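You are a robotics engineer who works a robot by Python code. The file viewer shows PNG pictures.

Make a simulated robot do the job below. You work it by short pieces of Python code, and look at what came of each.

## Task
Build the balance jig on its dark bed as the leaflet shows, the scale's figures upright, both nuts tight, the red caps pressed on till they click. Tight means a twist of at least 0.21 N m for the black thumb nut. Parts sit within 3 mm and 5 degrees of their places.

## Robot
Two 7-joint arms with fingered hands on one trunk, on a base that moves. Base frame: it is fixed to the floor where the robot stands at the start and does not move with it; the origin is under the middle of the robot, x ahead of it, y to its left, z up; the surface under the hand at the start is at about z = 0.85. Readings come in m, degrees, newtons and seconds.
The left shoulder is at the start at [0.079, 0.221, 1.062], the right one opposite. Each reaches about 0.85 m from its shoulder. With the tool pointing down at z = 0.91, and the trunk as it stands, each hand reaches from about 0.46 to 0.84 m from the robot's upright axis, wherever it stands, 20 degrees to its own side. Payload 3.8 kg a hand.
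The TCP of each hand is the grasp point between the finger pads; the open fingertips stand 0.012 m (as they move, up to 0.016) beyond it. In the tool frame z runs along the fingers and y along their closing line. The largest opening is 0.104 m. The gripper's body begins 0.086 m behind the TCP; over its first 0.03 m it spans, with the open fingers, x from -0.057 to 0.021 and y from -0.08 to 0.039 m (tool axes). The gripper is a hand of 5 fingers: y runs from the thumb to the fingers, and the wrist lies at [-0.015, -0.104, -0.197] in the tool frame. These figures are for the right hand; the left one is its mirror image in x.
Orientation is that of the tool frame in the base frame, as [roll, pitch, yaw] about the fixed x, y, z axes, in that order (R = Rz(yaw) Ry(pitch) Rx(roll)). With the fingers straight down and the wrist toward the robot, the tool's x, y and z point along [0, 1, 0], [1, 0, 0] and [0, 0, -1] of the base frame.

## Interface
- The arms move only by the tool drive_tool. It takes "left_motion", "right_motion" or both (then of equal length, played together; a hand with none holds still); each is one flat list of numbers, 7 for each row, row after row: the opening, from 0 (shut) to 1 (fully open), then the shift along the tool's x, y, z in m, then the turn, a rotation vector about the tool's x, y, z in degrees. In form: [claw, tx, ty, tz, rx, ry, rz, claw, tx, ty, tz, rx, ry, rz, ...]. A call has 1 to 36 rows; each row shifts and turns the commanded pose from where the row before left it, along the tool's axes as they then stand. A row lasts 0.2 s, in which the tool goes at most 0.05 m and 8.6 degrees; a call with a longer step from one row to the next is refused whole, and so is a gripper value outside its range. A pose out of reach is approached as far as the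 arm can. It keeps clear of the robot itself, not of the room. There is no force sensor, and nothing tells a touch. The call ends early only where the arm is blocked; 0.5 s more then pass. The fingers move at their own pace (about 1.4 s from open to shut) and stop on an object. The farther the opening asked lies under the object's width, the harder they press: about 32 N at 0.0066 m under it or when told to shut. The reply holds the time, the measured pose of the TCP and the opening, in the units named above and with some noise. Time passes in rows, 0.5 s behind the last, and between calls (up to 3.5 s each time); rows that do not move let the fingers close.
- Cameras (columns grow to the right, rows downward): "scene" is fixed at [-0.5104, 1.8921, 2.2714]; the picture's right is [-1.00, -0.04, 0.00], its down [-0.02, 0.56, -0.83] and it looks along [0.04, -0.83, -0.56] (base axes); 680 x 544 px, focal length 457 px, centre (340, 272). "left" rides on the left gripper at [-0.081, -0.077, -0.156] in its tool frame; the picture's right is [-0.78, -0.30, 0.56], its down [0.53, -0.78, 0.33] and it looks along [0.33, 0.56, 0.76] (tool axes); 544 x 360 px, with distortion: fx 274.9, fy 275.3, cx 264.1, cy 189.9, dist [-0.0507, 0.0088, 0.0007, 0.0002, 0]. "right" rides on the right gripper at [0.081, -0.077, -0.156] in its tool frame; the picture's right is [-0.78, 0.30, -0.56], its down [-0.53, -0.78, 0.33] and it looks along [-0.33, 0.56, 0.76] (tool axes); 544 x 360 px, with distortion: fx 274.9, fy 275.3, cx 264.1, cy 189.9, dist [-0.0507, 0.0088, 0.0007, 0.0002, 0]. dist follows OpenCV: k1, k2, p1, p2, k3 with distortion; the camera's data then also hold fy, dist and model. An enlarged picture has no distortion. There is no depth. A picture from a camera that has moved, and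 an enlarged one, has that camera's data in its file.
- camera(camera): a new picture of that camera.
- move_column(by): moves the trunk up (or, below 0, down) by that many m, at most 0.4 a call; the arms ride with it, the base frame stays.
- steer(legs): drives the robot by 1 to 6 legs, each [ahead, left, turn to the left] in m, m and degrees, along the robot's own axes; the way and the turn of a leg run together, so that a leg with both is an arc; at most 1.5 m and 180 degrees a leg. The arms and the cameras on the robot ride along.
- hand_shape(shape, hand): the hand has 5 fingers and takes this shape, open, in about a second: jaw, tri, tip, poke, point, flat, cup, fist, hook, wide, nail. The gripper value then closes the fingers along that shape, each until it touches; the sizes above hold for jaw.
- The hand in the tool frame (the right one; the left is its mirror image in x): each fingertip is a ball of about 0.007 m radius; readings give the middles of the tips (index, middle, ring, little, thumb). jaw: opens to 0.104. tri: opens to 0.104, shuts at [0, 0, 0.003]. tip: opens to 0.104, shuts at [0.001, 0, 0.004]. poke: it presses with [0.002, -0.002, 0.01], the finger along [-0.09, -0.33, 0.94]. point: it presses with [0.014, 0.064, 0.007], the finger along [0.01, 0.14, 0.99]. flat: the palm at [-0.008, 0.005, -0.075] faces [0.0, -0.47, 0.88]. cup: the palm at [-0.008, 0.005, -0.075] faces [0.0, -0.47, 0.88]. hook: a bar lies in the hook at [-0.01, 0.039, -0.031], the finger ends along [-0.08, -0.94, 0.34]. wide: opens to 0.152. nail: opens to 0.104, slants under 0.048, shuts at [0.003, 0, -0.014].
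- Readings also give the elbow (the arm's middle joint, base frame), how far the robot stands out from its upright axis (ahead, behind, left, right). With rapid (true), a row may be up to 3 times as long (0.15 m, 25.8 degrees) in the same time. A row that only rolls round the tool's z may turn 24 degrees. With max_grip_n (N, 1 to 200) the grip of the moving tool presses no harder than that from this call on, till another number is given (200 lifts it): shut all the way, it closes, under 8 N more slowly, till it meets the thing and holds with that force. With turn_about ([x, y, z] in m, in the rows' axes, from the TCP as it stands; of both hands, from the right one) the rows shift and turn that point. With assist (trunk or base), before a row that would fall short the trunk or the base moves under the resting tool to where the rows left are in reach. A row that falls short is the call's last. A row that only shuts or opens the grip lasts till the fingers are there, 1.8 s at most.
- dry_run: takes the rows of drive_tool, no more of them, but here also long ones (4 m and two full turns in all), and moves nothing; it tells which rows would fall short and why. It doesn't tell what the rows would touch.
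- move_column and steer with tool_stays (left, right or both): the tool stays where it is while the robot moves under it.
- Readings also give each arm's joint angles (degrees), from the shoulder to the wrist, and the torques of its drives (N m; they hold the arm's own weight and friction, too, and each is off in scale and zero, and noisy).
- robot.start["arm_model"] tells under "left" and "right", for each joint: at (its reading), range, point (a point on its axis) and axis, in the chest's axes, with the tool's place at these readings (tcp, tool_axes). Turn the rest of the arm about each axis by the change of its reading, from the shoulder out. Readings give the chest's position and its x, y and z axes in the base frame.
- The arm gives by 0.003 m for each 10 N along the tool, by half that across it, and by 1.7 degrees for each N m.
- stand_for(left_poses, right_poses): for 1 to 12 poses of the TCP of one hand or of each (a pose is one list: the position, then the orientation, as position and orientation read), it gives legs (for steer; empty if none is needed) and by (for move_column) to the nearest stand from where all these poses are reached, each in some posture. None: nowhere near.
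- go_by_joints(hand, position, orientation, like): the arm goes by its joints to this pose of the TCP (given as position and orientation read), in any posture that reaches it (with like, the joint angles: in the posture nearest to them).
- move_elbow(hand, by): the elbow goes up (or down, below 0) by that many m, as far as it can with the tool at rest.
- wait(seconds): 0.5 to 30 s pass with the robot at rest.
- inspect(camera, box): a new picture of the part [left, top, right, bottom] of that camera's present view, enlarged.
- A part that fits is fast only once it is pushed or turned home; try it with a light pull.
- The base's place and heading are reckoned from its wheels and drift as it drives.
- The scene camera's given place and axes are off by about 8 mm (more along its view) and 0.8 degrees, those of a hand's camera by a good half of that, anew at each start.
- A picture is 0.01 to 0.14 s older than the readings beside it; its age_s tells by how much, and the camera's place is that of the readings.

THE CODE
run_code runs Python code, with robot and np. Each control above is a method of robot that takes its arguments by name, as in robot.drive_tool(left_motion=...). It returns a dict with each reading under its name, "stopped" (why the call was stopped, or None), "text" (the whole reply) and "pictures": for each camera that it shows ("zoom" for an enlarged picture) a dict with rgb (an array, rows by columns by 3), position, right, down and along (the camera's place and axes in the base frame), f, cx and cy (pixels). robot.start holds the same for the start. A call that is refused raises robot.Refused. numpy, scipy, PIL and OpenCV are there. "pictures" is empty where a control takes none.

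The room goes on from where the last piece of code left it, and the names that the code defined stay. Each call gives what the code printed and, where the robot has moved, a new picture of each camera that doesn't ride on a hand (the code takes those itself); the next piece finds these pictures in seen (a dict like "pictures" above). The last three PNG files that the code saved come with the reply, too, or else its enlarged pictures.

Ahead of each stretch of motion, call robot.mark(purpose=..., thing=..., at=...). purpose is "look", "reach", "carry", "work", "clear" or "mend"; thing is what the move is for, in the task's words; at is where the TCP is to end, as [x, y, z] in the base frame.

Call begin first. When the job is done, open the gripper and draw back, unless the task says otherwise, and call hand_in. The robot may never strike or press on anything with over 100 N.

Request:
begin()

```text
The code runs in /workdir/runs/start0.
time: 0.0
left_position: [0.4203, 0.2367, 1.1635]
left_orientation: [-180.0, 0.0, 90.0]
left_width: 0.1034
left_shape: jaw
left_fingertips: [[-0.006, 0.0577, 0.0028], [0.0111, 0.0591, 0.0043], [0.028, 0.0604, 0.0001], [0.0426, 0.0569, -0.0189], [-0.0008, -0.0593, 0.0014]]
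left_joint angles: [119.4, 60.1, -48.1, 115.2, 89.8, -115.2, 51.1]
left_joint torques: [9.24, -1.84, 4.82, -2.54, -0.63, 0.51, 0.01]
left_elbow: [0.2323, 0.464, 1.126]
right_position: [0.4752, -0.1753, 1.1489]
right_orientation: [-180.0, 0.0, 90.1]
right_width: 0.1038
right_shape: jaw
right_fingertips: [[0.0054, 0.0582, 0.0021], [-0.0111, 0.0585, 0.0041], [-0.0281, 0.0582, -0.0002], [-0.0429, 0.0567, -0.0189], [0.0009, -0.0588, 0.0023]]
right_joint angles: [114.1, 46.0, -49.0, 109.4, 78.3, -115.2, 54.1]
right_joint torques: [8.55, -0.45, 7.16, -1.76, -0.34, 0.27, -0.13]
right_elbow: [0.2912, -0.4177, 1.1208]
trunk travel left (down, up): [-0.15, 0.306]
robot x, y, heading: [-0.0009, -0.0008, -0.1]
stands out: [0.551, 0.325, 0.541, 0.495]
chest position: [0.0416, -0.0001, 1.0712]
chest axes: [[0.97, 0.0, -0.243], [0.0, 1.0, 0.0], [0.243, 0.0, 0.97]]
at 0 s; pictures: scene
```

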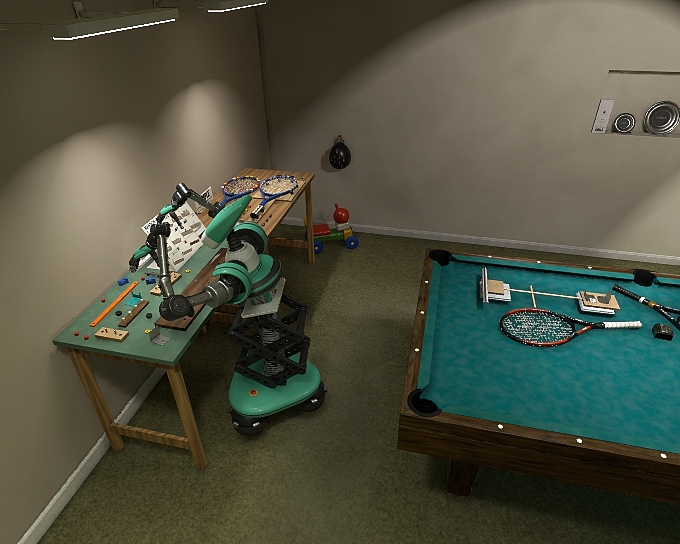

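```python
from PIL import Image
import json
def save(p,name,s=1):
    im=Image.fromarray(p['rgb'])
    if s!=1: im=im.resize((int(im.width*s),int(im.height*s)),Image.LANCZOS)
    im.save(name)
print(robot.start.keys())
r=robot.inspect(camera='scene',box=[50,190,230,370]); save(r['pictures']['zoom'],'z.png')
print({k:v for k,v in r['pictures']['zoom'].items() if k!='rgb'}, r['pictures']['zoom']['rgb'].shape)
l=robot.camera(camera='left'); save(l['pictures']['left'],'l.png',2)
rr=robot.camera(camera='right'); save(rr['pictures']['right'],'r.png',2)
print({k:v for k,v in l['pictures']['left'].items() if k!='rgb'})
print(l.keys())
print(robot.start['arm_model'])
```

```text
dict_keys(['stopped', 'text', 'time', 'left_position', 'left_orientation', 'left_width', 'left_shape', 'left_fingertips', 'left_joint angles', 'left_joint torques', 'left_elbow', 'right_position', 'right_orientation', 'right_width', 'right_shape', 'right_fingertips', 'right_joint angles', 'right_joint torques', 'right_elbow', 'trunk travel left (down, up)', 'robot x, y, heading', 'stands out', 'chest position', 'chest axes', 'pictures', 'arm_model'])
{'position': array([-0.5104,  1.8921,  2.2714]), 'right': array([-0.9991, -0.0422,  0.    ]), 'down': array([-0.0235,  0.5557, -0.8311]), 'along': array([ 0.0351, -0.8303, -0.5562]), 'f': 1381.5, 'cx': 944.4, 'cy': 247.8, 'age_s': 0.097} (544, 680, 3)
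{'position': array([0.345 , 0.155 , 1.3201]), 'right': array([-0.2965, -0.7751, -0.5579]), 'down': array([-0.7774,  0.5352, -0.3304]), 'along': array([ 0.5547,  0.3358, -0.7613]), 'f': 274.9, 'cx': 264.1, 'cy': 189.9, 'fy': 275.3, 'dist': array([-0.0507,  0.0088,  0.0007,  0.0002,  0.    ]), 'model': 'radial', 'age_s': 0.126}
dict_keys(['stopped', 'text', 'taken', 'pictures'])
{'left': {'at': [119.42, 60.1, -48.1, 115.16, 89.79, -115.17, 51.12], 'range': [[-66.0, 170.0], [-23.0, 147.0], [-147.0, 147.0], [2.0, 144.0], [-164.0, 164.0], [-115.0, 115.0], [-172.0, 172.0]], 'point': [[0.0396, 0.1521, 0.0002], [0.0396, 0.2211, 0.0002], [0.0777, 0.297, 0.0217], [0.1733, 0.4633, 0.0983], [0.1907, 0.4079, 0.1906], [0.1967, 0.2508, 0.3488], [0.2395, 0.2508, 0.3143]], 'axis': [[0.0, -1.0, 0.0], [-0.4915, 0.0, 0.8709], [-0.4341, -0.8669, -0.245], [0.87, -0.3329, -0.3636], [-0.027, 0.7043, -0.7093], [-0.4891, -0.6282, -0.6051], [-0.7776, -0.0003, 0.6288]], 'slides': [False, False, False, False, False, False, False], 'tcp': [0.3459, 0.2358, 0.1828], 'tool_axes': [[-0.0006, 1.0, -0.0003], [0.9701, 0.0007, 0.2426], [0.2426, -0.0001, -0.9701]]}, 'right': {'at': [114.14, 46.02, -48.96, 109.38, 78.3, -115.17, 54.08], 'range': [[-66.0, 170.0], [-23.0, 147.0], [-147.0, 147.0], [2.0, 144.0], [-164.0, 164.0], [-115.0, 115.0], [-172.0, 172.0]], 'point': [[0.0396, -0.1521, 0.0002], [0.0396, -0.2211, 0.0002], [0.0951, -0.2842, 0.0251], [0.2314, -0.4158, 0.1075], [0.2516, -0.3538, 0.1949], [0.2524, -0.1904, 0.3466], [0.2952, -0.1904, 0.312]], 'axis': [[0.0, -1.0, 0.0], [0.4092, 0.0, -0.9124], [0.6336, -0.7196, 0.2841], [-0.7397, -0.456, 0.4948], [0.0034, 0.7328, 0.6804], [0.5089, -0.587, 0.6296], [0.7776, -0.0002, -0.6288]], 'slides': [False, False, False, False, False, False, False], 'tcp': [0.4016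, -0.1754, 0.1806], 'tool_axes': [[0.0004, 1.0, 0.0002], [0.9701, -0.0004, 0.2426], [0.2426, 0.0001, -0.9701]]}}
at 0 s; pictures: z.png, l.png, r.png
```

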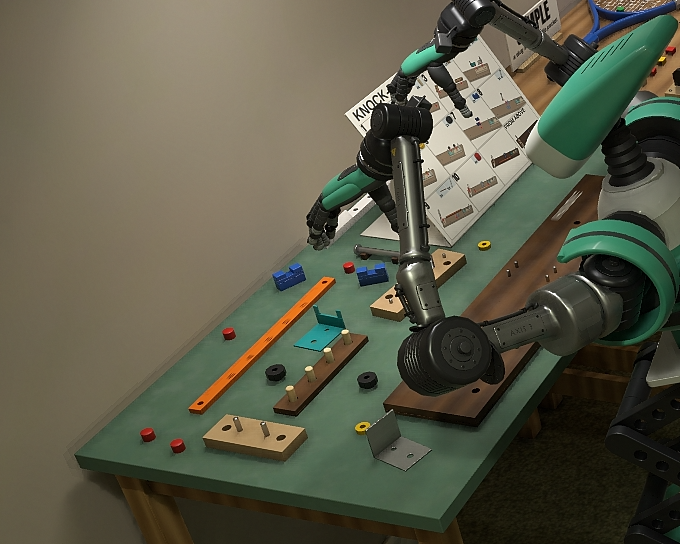

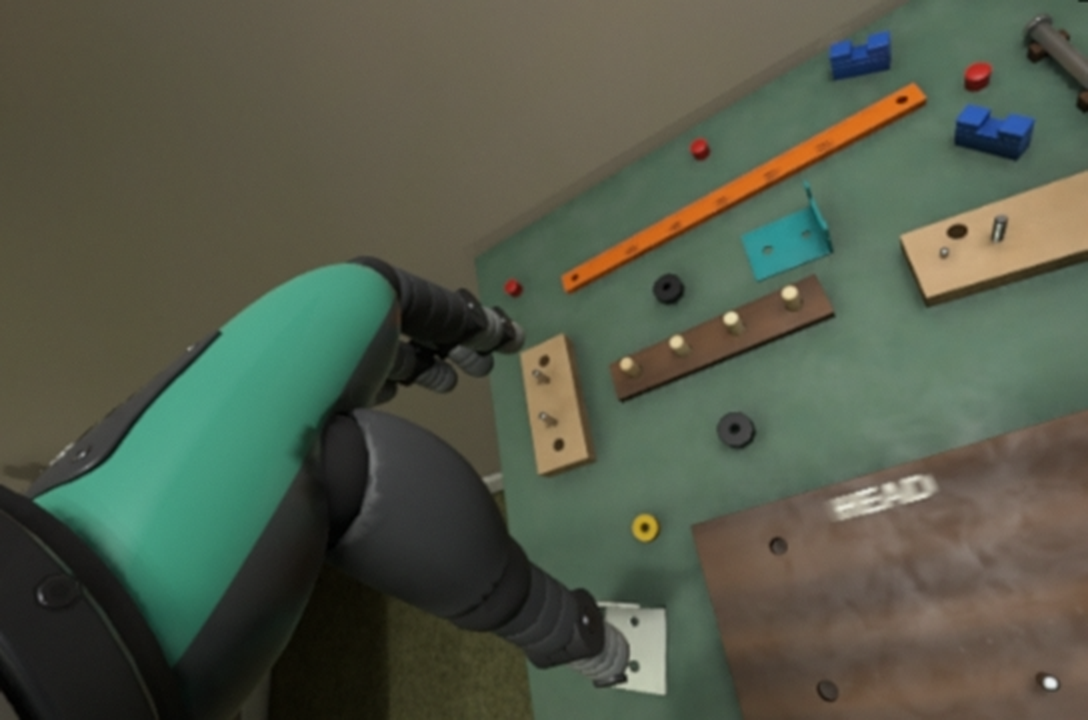

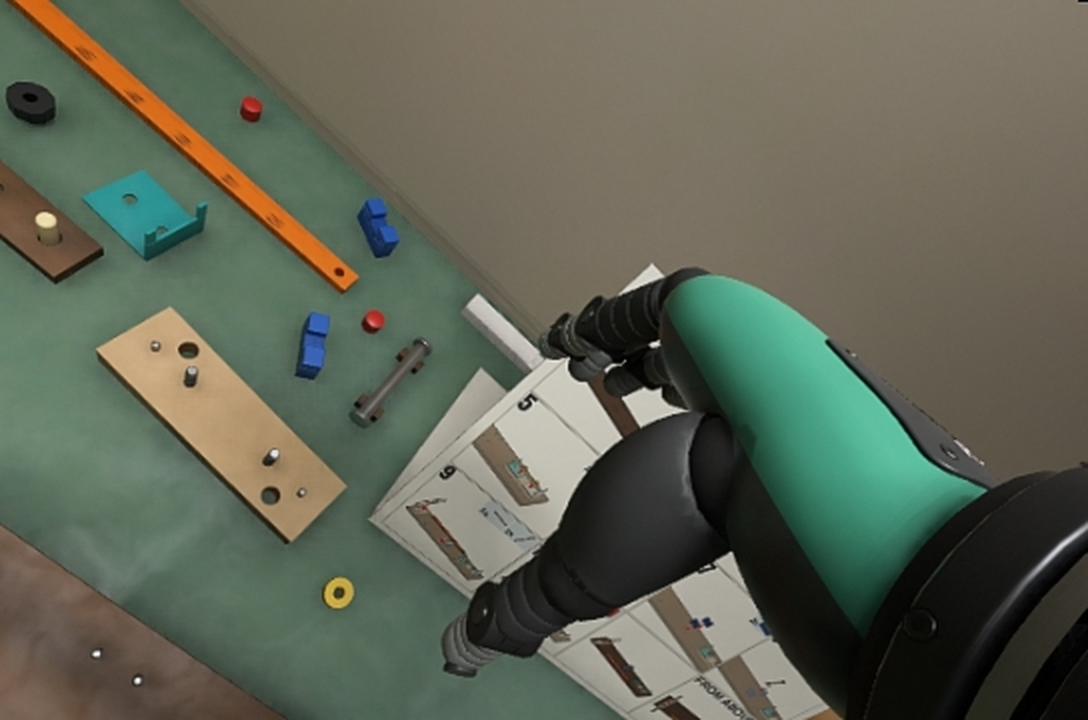

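```python
r=robot.inspect(camera='scene',box=[135,195,215,275]); save(r['pictures']['zoom'],'z1.png',1.5)
print({k:v for k,v in r['pictures']['zoom'].items() if k!='rgb'}, r['pictures']['zoom']['rgb'].shape)
r=robot.inspect(camera='scene',box=[60,260,175,352]); save(r['pictures']['zoom'],'z2.png',1.5)
r=robot.inspect(camera='right',box=[180,170,400,360]); save(r['pictures']['zoom'],'z3.png',2)
print({k:v for k,v in r['pictures']['zoom'].items() if k!='rgb'}, r['pictures']['zoom']['rgb'].shape)
```

```text
{'position': array([-0.5104,  1.8921,  2.2714]), 'right': array([-0.9991, -0.0422,  0.    ]), 'down': array([-0.0235,  0.5557, -0.8311]), 'along': array([ 0.0351, -0.8303, -0.5562]), 'f': 3108.5, 'cx': 1462.0, 'cy': 523.6, 'age_s': 0.097} (544, 680, 3)
{'position': array([ 0.3957, -0.0924,  1.3037]), 'right': array([ 0.2975, -0.7759,  0.5563]), 'down': array([-0.7772, -0.5352, -0.3308]), 'along': array([ 0.5545, -0.3339, -0.7622]), 'f': 505.7, 'cx': 222.4, 'cy': 36.9, 'age_s': 0.119} (358, 544, 3)
at 0 s; pictures: z1.png, z2.png, z3.png
```

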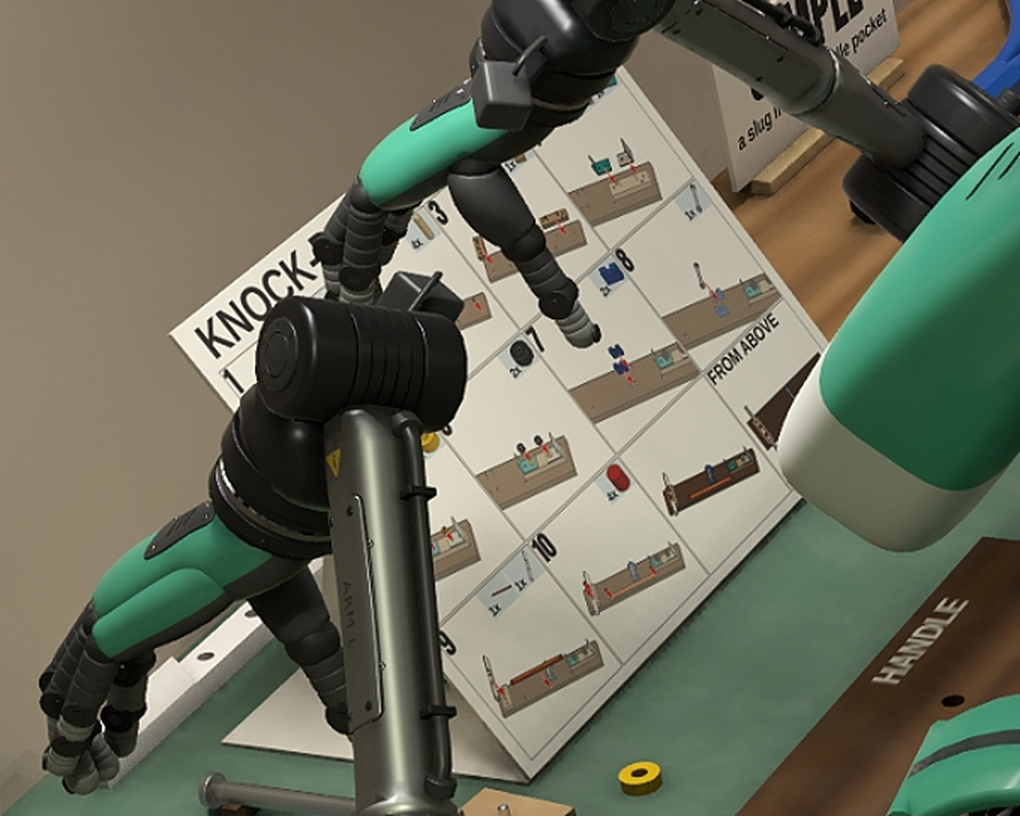

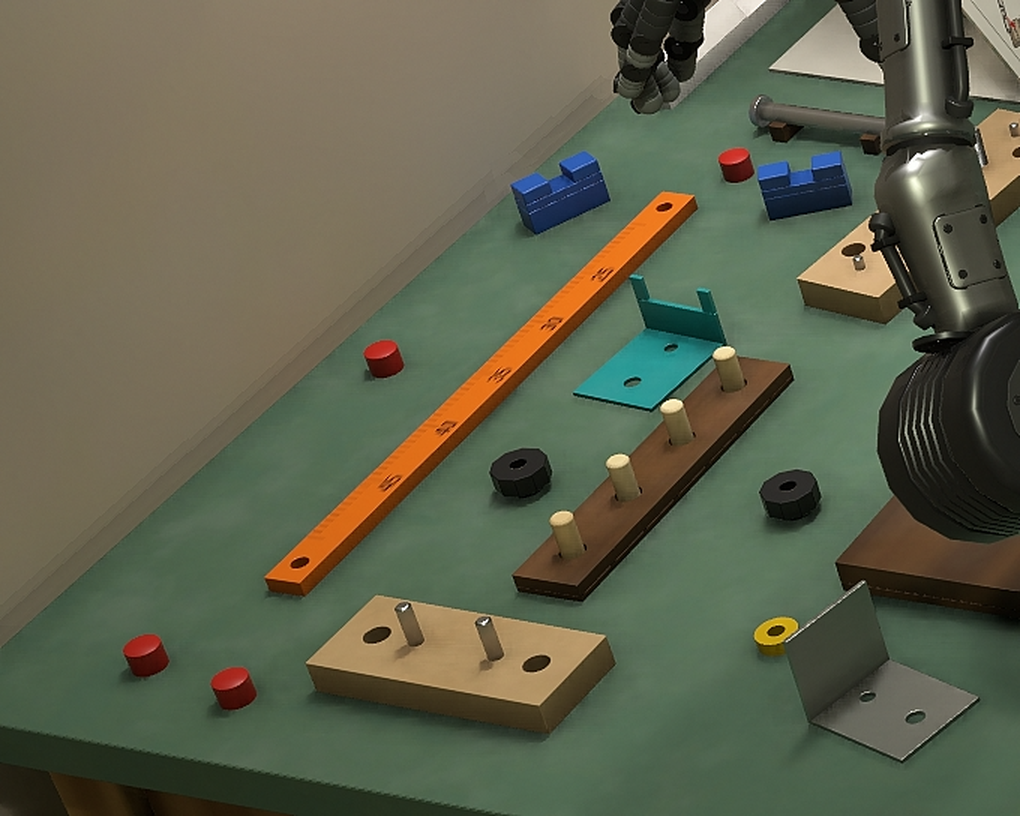

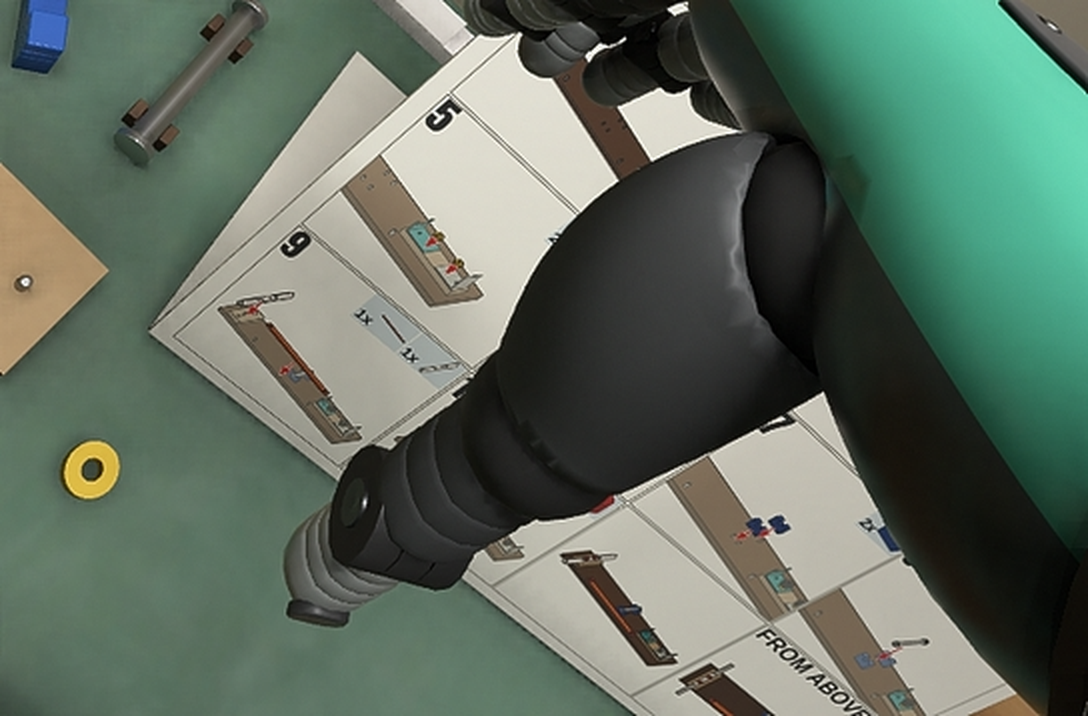

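```python
import cv2
from scipy.spatial.transform import Rotation as Rot
np.set_printoptions(precision=4,suppress=True,linewidth=160)
def ray(p,u,v):
    if 'dist' in p and p.get('dist') is not None:
        K=np.array([[p['f'],0,p['cx']],[0,p.get('fy',p['f']),p['cy']],[0,0,1.]])
        x,y=cv2.undistortPoints(np.array([[[u,v]]],float),K,np.array(p['dist'],float))[0,0]
    else:
        x,y=(u-p['cx'])/p['f'],(v-p['cy'])/p['f']
    d=np.array(p['right'])*x+np.array(p['down'])*y+np.array(p['along'])
    return np.array(p['position']),d/np.linalg.norm(d)
def onz(p,u,v,z=0.85):
    o,d=ray(p,u,v); return o+d*(z-o[2])/d[2]
def proj(p,X):
    X=np.atleast_2d(np.array(X,float))-np.array(p['position'])
    c=np.stack([X@np.array(p['right']),X@np.array(p['down']),X@np.array(p['along'])],1)
    x,y=c[:,0]/c[:,2],c[:,1]/c[:,2]
    if 'dist' in p and p.get('dist') is not None:
        k1,k2,p1,p2,k3=p['dist']; r2=x*x+y*y; q=1+k1*r2+k2*r2*r2+k3*r2**3
        x,y=x*q+2*p1*x*y+p2*(r2+2*x*x), y*q+p1*(r2+2*y*y)+2*p2*x*y
    return np.stack([p['f']*x+p['cx'],p.get('fy',p['f'])*y+p['cy']],1)
def tri(obs):
    A=np.zeros((3,3));b=np.zeros(3);R=[]
    for p,u,v in obs:
        o,d=ray(p,u,v);M=np.eye(3)-np.outer(d,d);A+=M;b+=M@o;R.append((o,M))
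    X=np.linalg.solve(A,b);return X,[float(np.linalg.norm(M@(X-o))) for o,M in R]
L0=l['pictures']['left'];R0=rr['pictures']['right'];S0=robot.start['pictures']['scene']
Z1=robot.inspect(camera='scene',box=[135,195,215,275])['pictures']['zoom']
Z2=robot.inspect(camera='scene',box=[60,260,175,352])['pictures']['zoom']
print('BL',tri([(R0,370/2,519/2),(Z1,529/1.5,781/1.5)]))
print('TL',tri([(R0,653/2,263/2),(Z1,170/1.5,330/1.5)]))
print('BL,BR',onz(Z1,529/1.5,781/1.5),onz(Z1,803/1.5,497/1.5))
print('yellow',tri([(R0,339/2,593/2),(Z1,639/1.5,772/1.5)]))
print('red',tri([(R0,251/2,104/2),(L0,699/2,147/2),(Z2,382/1.5,350/1.5)]))
print('red',tri([(R0,251/2,104/2),(L0,699/2,147/2)]))
print('red2',tri([(R0,373/2,319/2),(L0,979/2,72/2)]))
print('hole',tri([(R0,189/2,350/2),(L0,957/2,231/2)]))
print('hole',tri([(R0,339/2,272/2),(L0,903/2,100/2)]))
print('bed corner',onz(L0,693/2,525/2,0.87), onz(Z2,838/1.5,565/1.5,0.87))
for n,(u,v) in dict(red=(514,287),foot=(555,400),yellow=(645,527),steel=(640,645),nut=(735,429),nut2=(668,288),teal=(785,242),dow=(628,365)).items(): print(n,onz(L0,u/2,v/2,0.86))
```

```text
BL (array([ 0.5096, -0.2081,  0.8408]), [0.010651062039773226, 0.01065106203977333])
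TL (array([ 0.6374, -0.2146,  1.1224]), [0.006663310820782315, 0.006663310820782074])
BL,BR [ 0.492  -0.1956  0.85  ] [ 0.4312 -0.5072  0.85  ]
yellow (array([ 0.4481, -0.2121,  0.844 ]), [0.010280396539431181, 0.010280396539431053])
red (array([0.79  , 0.0777, 0.8627]), [0.005082911370691291, 0.008677413545776209, 0.013698690140262306])
red (array([0.7919, 0.077 , 0.8706]), [0.0016798933563463923, 0.0016798933563464205])
red2 (array([ 0.6664, -0.1188,  0.8746]), [0.0003299709755579336, 0.0003299709755579989])
hole (array([ 0.5574, -0.02  ,  0.8737]), [0.00037137110361486073, 0.0003713711036148962])
hole (array([ 0.6923, -0.0722,  0.8681]), [0.00045969757293535813, 0.00045969757293549897])
bed corner [0.4594 0.2629 0.87  ] [0.4335 0.2748 0.87  ]
red [0.8068 0.3318 0.86  ]
foot [0.6391 0.3375 0.86  ]
yellow [0.4791 0.3041 0.86  ]
steel [0.3958 0.3489 0.86  ]
nut [0.516  0.1964 0.86  ]
nut2 [0.6754 0.1811 0.86  ]
teal [0.6439 0.0732 0.86  ]
dow [0.6261 0.2522 0.86  ]
at 0 s; pictures: 008_zoom.png, 009_zoom.png
```

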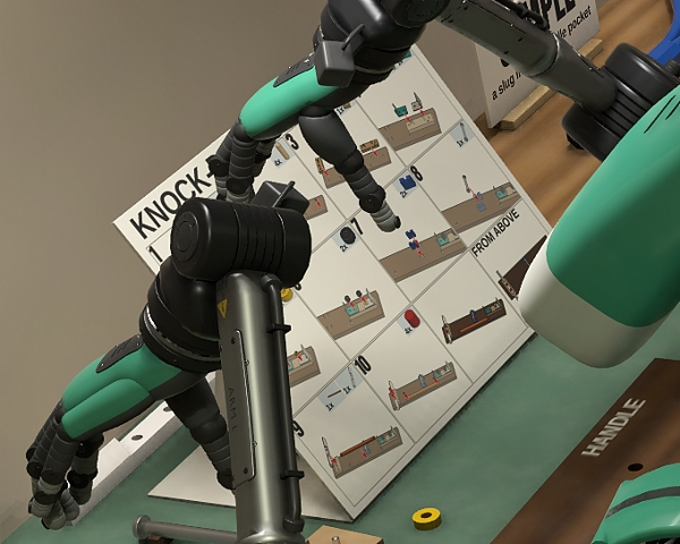

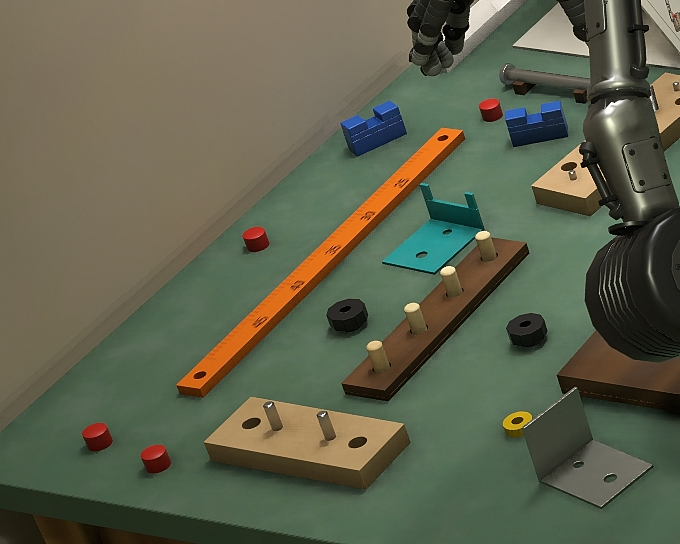

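```python
from scipy.optimize import least_squares
AM=robot.start['arm_model']
def eul(o): return Rot.from_euler('xyz',o,degrees=True).as_matrix()
def toeul(R): return Rot.from_matrix(R).as_euler('xyz',degrees=True)
ST=dict(robot.start)
def chest(s=None):
    s=s or ST
    return np.array(s['chest position']),np.array(s['chest axes']).T
def fk(h,q,ch=None,full=False):
    m=AM[h];R=np.eye(3);t=np.zeros(3);pts=[];axs=[]
    for i in range(7):
        a=np.array(m['axis'][i]);a=a/np.linalg.norm(a);p=np.array(m['point'][i])
        pts.append(R@p+t);axs.append(R@a)
        Ri=Rot.from_rotvec(a*np.radians(q[i]-m['at'][i])).as_matrix()
        t=R@(p-Ri@p)+t;R=R@Ri
    P=R@np.array(m['tcp'])+t;Rt=R@np.array(m['tool_axes']).T
    c,C=ch or chest()
    if full: return C@P+c,C@Rt,np.array([C@x+c for x in pts]),np.array([C@x for x in axs])
    return C@P+c,C@Rt
for h in('left','right'):
    P,R=fk(h,ST[h+'_joint angles']);print(P,toeul(R),ST[h+'_position'])
    print(fk(h,ST[h+'_joint angles'],full=True)[2])
def ik(h,P,R,q0,ch=None,w=0.0005):
    rg=np.array(AM[h]['range']);q0=np.clip(np.array(q0,float),rg[:,0]+.01,rg[:,1]-.01)
    def f(q):
        p,r=fk(h,q,ch)
        return np.r_[(p-P)*10,Rot.from_matrix(r@R.T).as_rotvec(),w*np.radians(q-q0)]
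    s=least_squares(f,q0,bounds=(rg[:,0],rg[:,1]),x_scale=50,max_nfev=60)
    e=f(s.x);return s.x,np.linalg.norm(e[:3])/10,np.degrees(np.linalg.norm(e[3:6]))
CAM={'right':dict(pos=np.array([0.081,-0.077,-0.156])),'left':dict(pos=np.array([-0.081,-0.077,-0.156]))}
for h,p in(('left',L0),('right',R0)):
    R=eul(ST[h+'_orientation']);P=np.array(ST[h+'_position'])
    CAM[h]['pos']=R.T@(p['position']-P);CAM[h]['R']=R.T@np.stack([p['right'],p['down'],p['along']],1)
    print(CAM[h])
def vcam(h,P,R):
    M=R@CAM[h]['R'];d=dict(L0 if h=='left' else R0);d.pop('rgb')
    d.update(position=P+R@CAM[h]['pos'],right=M[:,0],down=M[:,1],along=M[:,2]);return d
RD=eul([180,0,90])
def Rz(a): return Rot.from_euler('z',a,degrees=True).as_matrix()
def Ry(a): return Rot.from_euler('y',a,degrees=True).as_matrix()
def Rx(a): return Rot.from_euler('x',a,degrees=True).as_matrix()
LF=np.array([[0.515,-0.205,0.85],[0.45,-0.53,0.85],[0.575,-0.55,1.125],[0.64,-0.22,1.125]])
for P,R in [([0.36,-0.50,1.12],Rz(-10)@Ry(-25)@RD),([0.38,-0.52,1.15],Rz(-25)@Ry(-20)@RD),([0.36,-0.48,1.15],Rz(-15)@Ry(-20)@RD),([0.36,-0.48,1.15],Rz(-0)@Ry(-30)@RD)]:
    P=np.array(P);c=vcam('right',P,R);print(c['position'],proj(c,LF).round().tolist(),ik('right',P,R,ST['right_joint angles']))
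```

```text
[0.4214 0.2357 1.1642] [-179.9438   -0.0519   90.0075] [0.4203, 0.2367, 1.1635]
[[0.0801 0.152  1.0618]
 [0.0801 0.221  1.0618]
 [0.1222 0.2969 1.0734]
 [0.2336 0.4632 1.1244]
 [0.2729 0.4077 1.2097]
 [0.3171 0.2505 1.3616]
 [0.3502 0.2506 1.3177]]
[ 0.475  -0.1754  1.1482] [-179.8991    0.0446   89.9735] [0.4752, -0.1753, 1.1489]
[[ 0.0801 -0.1522  1.0618]
 [ 0.0801 -0.2212  1.0618]
 [ 0.14   -0.2843  1.0724]
 [ 0.2923 -0.4158  1.1191]
 [ 0.3332 -0.3537  1.1989]
 [ 0.3709 -0.1902  1.3457]
 [ 0.4039 -0.1902  1.3017]]
{'pos': array([-0.0817, -0.0753, -0.1566]), 'R': array([[-0.7751,  0.5352,  0.3358],
       [-0.2965, -0.7774,  0.5547],
       [ 0.5579,  0.3304,  0.7613]])}
{'pos': array([ 0.083 , -0.0794, -0.1548]), 'R': array([[-0.7764, -0.5338, -0.3349],
       [ 0.2961, -0.7781,  0.5539],
       [-0.5563,  0.3308,  0.7622]])}
[ 0.2392 -0.3944  1.2268] [[-99.0, 170.0], [158.0, 298.0], [280.0, 125.0], [33.0, -72.0]] (array([  30.0132,   55.9337,   61.4283,  124.7505,   66.4705, -111.4647,    5.4735]), np.float64(3.701939964210584e-07), np.float64(3.582885975052851e-05))
[ 0.2995 -0.3909  1.2683] [[-255.0, 226.0], [130.0, 296.0], [231.0, 109.0], [-243.0, -186.0]] (array([107.7929, 113.018 , -46.578 , 118.6052,  82.8886, -82.3112,  29.1806]), np.float64(1.5732043532562834e-06), np.float64(0.0002082537725146757))
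[ 0.2583 -0.3668  1.2683] [[-85.0, 186.0], [166.0, 289.0], [275.0, 129.0], [14.0, -63.0]] (array([107.9883, 118.3156, -44.5389, 122.6266,  94.7707, -78.693 ,  22.6408]), np.float64(2.6122755394668175e-06), np.float64(0.0003996927627701222))
[ 0.2139 -0.397   1.2444] [[-40.0, 198.0], [163.0, 337.0], [288.0, 176.0], [98.0, 17.0]] (array([137.316 , 119.5392, -67.678 , 121.7159,  99.7595, -75.2059,   4.1192]), np.float64(1.8464111733091102e-07), np.float64(4.7858580811975204e-05))
at 0 s; pictures: none, as the robot has not moved
```

```python
from matplotlib.path import Path
```

```text
Traceback (most recent call last):
  File "code5", line 2, in <module>
    from matplotlib.path import Path
ModuleNotFoundError: No module named 'matplotlib'
at 0 s; pictures: none, as the robot has not moved
```

```python
mask=np.zeros((360,544),np.uint8)
cv2.fillPoly(mask,[np.array([(265,160),(340,128),(544,225),(544,360),(380,360),(300,308),(215,345),(215,305),(295,215),(275,190)],np.int32)],1)
g=np.array([LF[0]*(1-a)*(1-b)+LF[1]*a*(1-b)+LF[2]*a*b+LF[3]*(1-a)*b for a in np.linspace(0,1,6) for b in np.linspace(0,.9,6)])
nrm=np.cross(LF[1]-LF[0],LF[3]-LF[0]);nrm/=np.linalg.norm(nrm);print(nrm)
rng=np.random.default_rng(0);res=[]
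P0=np.array(ST['right_position'])
for i in range(60000):
    P=np.array([rng.uniform(.25,.46),rng.uniform(-.62,-.2),rng.uniform(1.0,1.25)])
    rv=rng.normal(size=3)*25;R=Rot.from_rotvec(rv,degrees=True).as_matrix()@RD
    if (P+R@[0,.07,0]-LF[0])@nrm<0.09: continue
    c=vcam('right',P,R)
    if ((g-c['position'])@c['along']).min()<.05: continue
    uv=proj(c,g)
    if uv.min()<3 or uv[:,0].max()>540 or uv[:,1].max()>356: continue
    if mask[uv[:,1].astype(int),uv[:,0].astype(int)].sum()>0: continue
    v=c['position']-LF.mean(0);d=np.linalg.norm(v);cs=v@nrm/d
    res.append((cs/d-0.006*np.linalg.norm(rv)-1.0*np.linalg.norm(P-P0),P,rv,cs,d))
res.sort(key=lambda x:-x[0]);print(len(res))
for x in res[:12]:
    R=Rot.from_rotvec(x[2],degrees=True).as_matrix()@RD
    q,e1,e2=ik('right',x[1],R,ST['right_joint angles'])
    print(round(x[0],2),x[1],x[2].round(),round(x[3],2),round(x[4],2),q.round(),round(e1,3),round(e2,1))
```

```text
[-0.8921  0.1784  0.4152]
788
1.75 [ 0.3983 -0.4157  1.1953] [-35.  -9.  29.] 0.95 0.41 [  98.   81.  -20.  115.   84. -110.  -18.] 0.0 0.0
1.71 [ 0.389  -0.3966  1.2068] [-29. -11.  19.] 0.93 0.43 [ 115.   80.  -35.  116.   84. -111.   -3.] 0.0 0.0
1.69 [ 0.4143 -0.4312  1.2074] [ -5. -11.   1.] 0.86 0.42 [ 112.   82.  -35.  104.   85. -106.   14.] 0.0 0.0
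1.65 [ 0.3573 -0.4007  1.1979] [-34.  -9.  24.] 0.96 0.44 [ 119.   86.  -38.  121.   89. -111.   -8.] 0.0 0.0
1.64 [ 0.3298 -0.3122  1.1561] [-43. -16.  12.] 0.96 0.45 [ 170.   81.  -88.  144.   88. -112.   22.] 0.001 1.7
1.64 [ 0.2842 -0.4208  1.1342] [  6. -21. -18.] 0.98 0.46 [147. 120. -61. 136.  98. -99.  34.] 0.0 0.0
1.63 [ 0.4062 -0.3174  1.2031] [-46. -12.  50.] 0.96 0.43 [ 111.   67.  -30.  121.   87. -113.  -23.] 0.0 0.0
1.63 [ 0.406  -0.4988  1.1624] [  3. -22.  14.] 0.88 0.41 [  52.   65.   39.  100.   82. -110.   -9.] 0.0 0.0
1.61 [ 0.3607 -0.4825  1.1676] [-19. -26.  25.] 0.95 0.43 [120. 115. -53. 114. 111. -77. -28.] 0.0 0.0
1.61 [ 0.3434 -0.3543  1.2032] [-38. -23.  23.] 0.98 0.46 [  81.   74.   11.  134.   83. -115.   -2.] 0.0 0.0
1.61 [ 0.3508 -0.3077  1.1924] [-23. -17.  -5.] 0.91 0.46 [ 158.   76.  -76.  133.   86. -115.   41.] 0.0 0.0
1.6 [ 0.3004 -0.3303  1.13  ] [  2. -23. -39.] 0.94 0.45 [ 79. 147.  -5. 144. 118. -74.  68.] 0.005 6.0
at 0 s; pictures: none, as the robot has not moved
```

```python
from scipy.spatial.transform import Slerp
CP={h:[np.array(ST[h+'_position']),eul(ST[h+'_orientation'])] for h in('left','right')}
GR={'left':1.0,'right':1.0}
def upd(r):
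    for k,v in r.items():
        if k not in('pictures',): ST[k]=v
    if r.get('stopped'): print('STOPPED:',r['stopped'])
    return r
def meas(h): return np.array(ST[h+'_position']),eul(ST[h+'_orientation'])
def rep(h):
    P,R=meas(h);e=P-CP[h][0];er=Rot.from_matrix(R@CP[h][1].T).as_rotvec(degrees=True)
    print(h,'t',ST['time'],'P',P,'o',ST[h+'_orientation'],'err mm',(e*1000).round(1),'deg',er.round(1),'w',ST[h+'_width'],'q',np.round(ST[h+'_joint angles']).tolist())
def seg(P0,R0,g0,P1,R1,g1,v=0.035,w=7.0,n=None,ease=True):
    P1=np.array(P1,float);d=np.linalg.norm(P1-P0);rv=Rot.from_matrix(R0.T@R1).as_rotvec();a=np.degrees(np.linalg.norm(rv))
    if n is None: n=max(1,int(np.ceil(max(d/v,a/w)-1e-6)))
    s=np.arange(1,n+1)/n
    if ease and n>=4: s=0.8*s+0.2*(0.5-0.5*np.cos(np.pi*s))
    return [(P0+(P1-P0)*t,R0@Rot.from_rotvec(rv*t).as_matrix(),g0+(g1-g0)*min(1,t*1.3)) for t in s]
def path(h,wps,start=None):
    # wps: list of dict(P,R,g,v,w,n)
    P,R,g=start or (CP[h][0],CP[h][1],GR[h]);out=[]
    for k in wps:
        P1=np.array(k.get('P',P),float) if 'd' not in k else P+np.array(k['d'],float)
        R1=k.get('R',R);g1=k.get('g',g)
        out+=seg(P,R,g1 if k.get('jump') else g,P1,R1,g1,k.get('v',0.035),k.get('w',7.0),k.get('n'),k.get('ease',True));P,R,g=P1,R1,g1
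    return out
def rows(h,ps):
    P,R=CP[h];out=[]
    for P1,R1,g in ps:
        out+=[float(np.clip(g,0,1))]+list(map(float,R.T@(P1-P)))+list(map(float,Rot.from_matrix(R.T@R1).as_rotvec(degrees=True)));P,R=P1,R1
    return out
def play(d,**kw):
    # d: {hand: poses}
    n=max(len(v) for v in d.values());d={h:list(v)+[v[-1]]*(n-len(v)) for h,v in d.items()}
    i=0;r=None
    while i<n:
        m=n-i if n-i<=36 else min(36,int(np.ceil((n-i)/np.ceil((n-i)/36))))
        a={h+'_motion':rows(h,v[i:i+m]) for h,v in d.items()}
        r=upd(robot.drive_tool(**a,**kw))
        for h,v in d.items(): CP[h]=[v[i+m-1][0].copy(),v[i+m-1][1].copy()];GR[h]=v[i+m-1][2]
        i+=m
        if r.get('stopped'): print(r['text'][:600]);break
    for h in d: rep(h)
    return r
def go(h,*wps,**kw): return play({h:path(h,wps)},**kw)
def dry(h,*wps):
    ps=path(h,wps)
    if len(ps)>36:
        idx=np.unique(np.round(np.linspace(0,len(ps)-1,36)).astype(int));ps=[ps[i] for i in idx]
    r=robot.dry_run(**{h+'_motion':rows(h,ps)});print(r['text']);return r
def cam(h,name=None,s=2):
    p=robot.camera(camera=h)['pictures'][h]
    if name: save(p,name,s)
    return p
def zoom(h,box,name=None,s=2):
    p=robot.inspect(camera=h,box=[int(round(x)) for x in box])['pictures']['zoom']
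    if name: save(p,name,s)
    return p
W=dict(P=[0.41,-0.43,1.205],R=Rot.from_rotvec([-5,-11,1],degrees=True).as_matrix()@RD)
dry('right',W)
robot.mark(purpose='look',thing='leaflet',at=W['P'])
r=go('right',W);print(r['text'])
R1=cam('right','r.png')
```

```text
every row is in reach
right fingertips at the last pose, as now bent (base frame): [[0.466, -0.423, 1.213], [0.467, -0.44, 1.214], [0.466, -0.456, 1.219], [0.461, -0.47, 1.239], [0.351, -0.431, 1.192]]
right t 2.1 P [ 0.4077 -0.4321  1.2046] o [169.1, 4.9, 90.2] err mm [-2.3 -2.1 -0.4] deg [ 0.2  0.1 -0.3] w 0.1038 q [121.0, 84.0, -46.0, 105.0, 88.0, -105.0, 15.0]
time: 2.1
left_position: [0.4198, 0.2364, 1.1639]
left_orientation: [-180.0, 0.0, 90.0]
left_width: 0.1034
left_shape: jaw
left_fingertips: [[-0.006, 0.0577, 0.0028], [0.0111, 0.0591, 0.0043], [0.028, 0.0604, 0.0001], [0.0426, 0.0569, -0.0189], [-0.0008, -0.0593, 0.0014]]
left_joint angles: [119.3, 60.2, -48.1, 115.2, 89.8, -115.1, 51.2]
left_joint torques: [9.54, -2.27, 4.74, -2.58, -0.65, 0.44, 0.01]
left_elbow: [0.2289, 0.4632, 1.1247]
right_position: [0.4077, -0.4321, 1.2046]
right_orientation: [169.1, 4.9, 90.2]
right_width: 0.1038
right_shape: jaw
right_fingertips: [[0.0054, 0.0582, 0.0021], [-0.0111, 0.0585, 0.0041], [-0.0281, 0.0582, -0.0002], [-0.0429, 0.0567, -0.0189], [0.0009, -0.0588, 0.0023]]
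right_joint angles: [121.1, 84.5, -45.7, 104.9, 87.7, -104.8, 14.9]
right_joint torques: [3.6, -3.88, 5.98, -1.19, -0.2, 0.55, -0.14]
right_elbow: [0.1182, -0.5097, 1.0957]
right joints allow a turn about the tool's z of: [30.0, -60.0]
trunk travel left (down, up): [-0.15, 0.306]
robot x, y, heading: [-0.0009, -0.0008, -0.1]
stands out: [0.497, 0.325, 0.541, 0.573]
chest position: [0.0404, 0.0001, 1.0719]
chest axes: [[0.9703, 0.0001, -0.2419], [0.0, 1.0, 0.0002], [0.2419, -0.0002, 0.9703]]
at 2 s; pictures: scene, r.png
```

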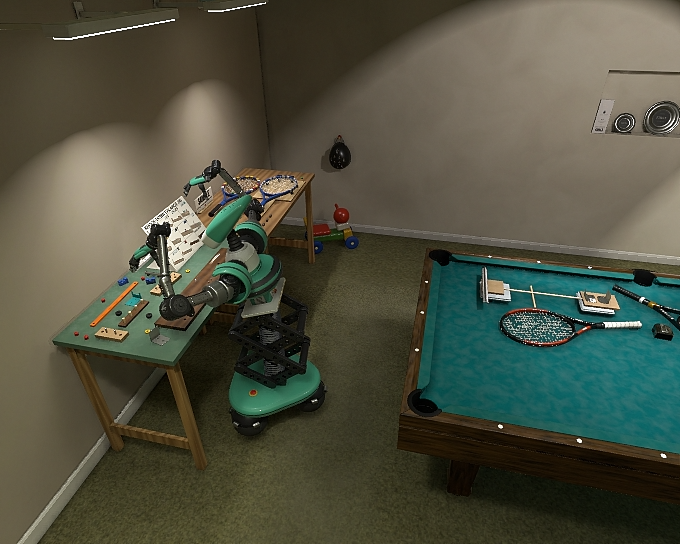

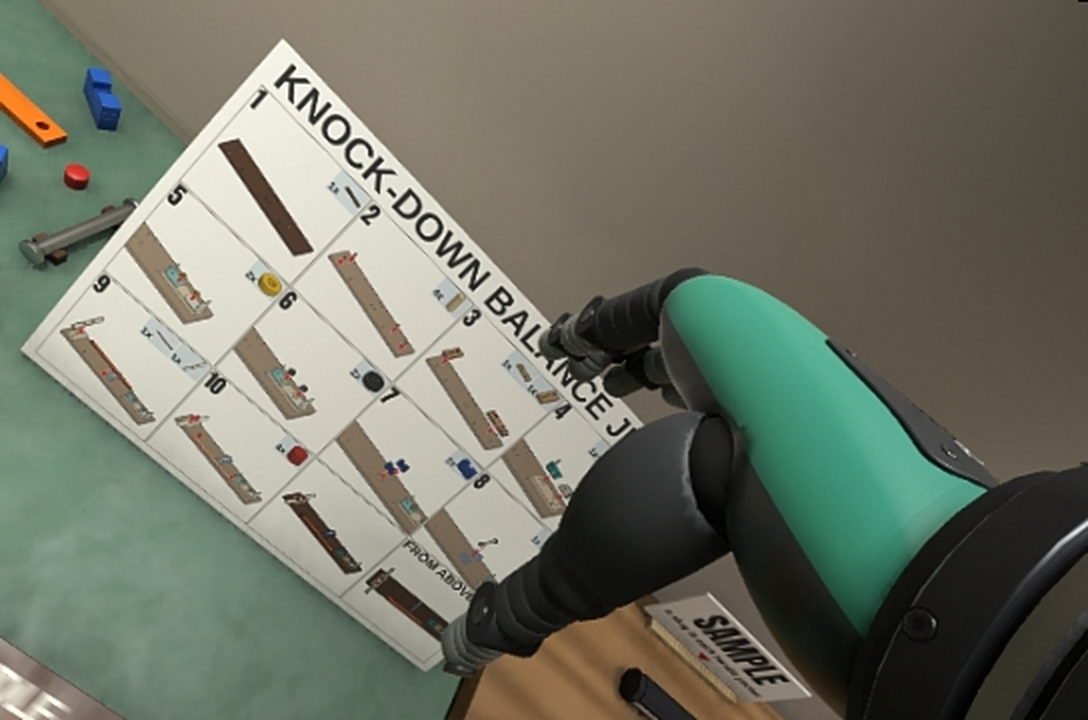

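```python
def clean():
    import glob,os
def tiles(h,box,k=6):
    Wd,Hd=(680,544) if h=='scene' else (544,360)
    w,hh=Wd/k,Hd/k;out=[]
    x0,y0,x1,y1=max(0,box[0]),max(0,box[1]),min(Wd,box[2]),min(Hd,box[3])
    nx=max(1,int(np.ceil((x1-x0-w)/(w*.85)))+1);ny=max(1,int(np.ceil((y1-y0-hh)/(hh*.85)))+1)
    for x in (np.linspace(x0,x1-w,nx) if nx>1 else [np.clip((x0+x1-w)/2,0,Wd-w)]):
        for y in (np.linspace(y0,y1-hh,ny) if ny>1 else [np.clip((y0+y1-hh)/2,0,Hd-hh)]):
            out.append(zoom(h,[x,y,min(Wd,x+w),min(Hd,y+hh)]))
    return out
def warp(ts,O,U,V,w,h):
    # pixel (i,j) -> O+i*U+j*V
    I,J=np.meshgrid(np.arange(w),np.arange(h));X=np.array(O)+I.reshape(-1,1)*np.array(U)+J.reshape(-1,1)*np.array(V)
    acc=np.zeros((h,w,3),np.float32);ws=np.zeros((h,w),np.float32)
    for t in ts:
        uv=proj(t,X).astype(np.float32);u=uv[:,0].reshape(h,w);v=uv[:,1].reshape(h,w);H,Wd=t['rgb'].shape[:2]
        wt=np.clip(np.minimum(np.minimum(u,Wd-1-u),np.minimum(v,H-1-v)),0,None)**2*(((X-t['position'])@t['along']).reshape(h,w)>0)
        if wt.max()==0: continue
        acc+=cv2.remap(t['rgb'],u,v,cv2.INTER_CUBIC).astype(np.float32)*wt[...,None];ws+=wt
    return (acc/np.maximum(ws,1e-6)[...,None]).clip(0,255).astype(np.uint8)
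BL=tri([(R0,370/2,519/2),(R1,21/2,349/2)]);TL=tri([(R0,653/2,263/2),(R1,283/2,39/2)]);print(BL,TL)
BR=onz(R1,424/2,671/2,BL[0][2]);print(BR)
T1=tiles('right',[5,15,330,340])
print(len(T1))
BLp,TLp=BL[0],TL[0];uu=(BR-BLp);vv=BLp-TLp;print(np.linalg.norm(uu),np.linalg.norm(vv))
im=warp(T1,TLp,uu/2400,vv/1700,2400,1700)
Image.fromarray(im).save('leaf_full.png')
Image.fromarray(im[150:950,0:1250]).save('a.png');Image.fromarray(im[900:1700,0:1250]).save('b.png');Image.fromarray(im[150:1700,1150:2400]).save('c.png')
```

```text
(array([ 0.5185, -0.2032,  0.8505]), [0.001182443792950405, 0.001182443792950346]) (array([ 0.6674, -0.2291,  1.1099]), [0.0007173733974082724, 0.0007173733974084103])
[ 0.4425 -0.617   0.8505]
35
0.420757090718251 0.3002271390743719
at 2 s; pictures: a.png, b.png, c.png
```

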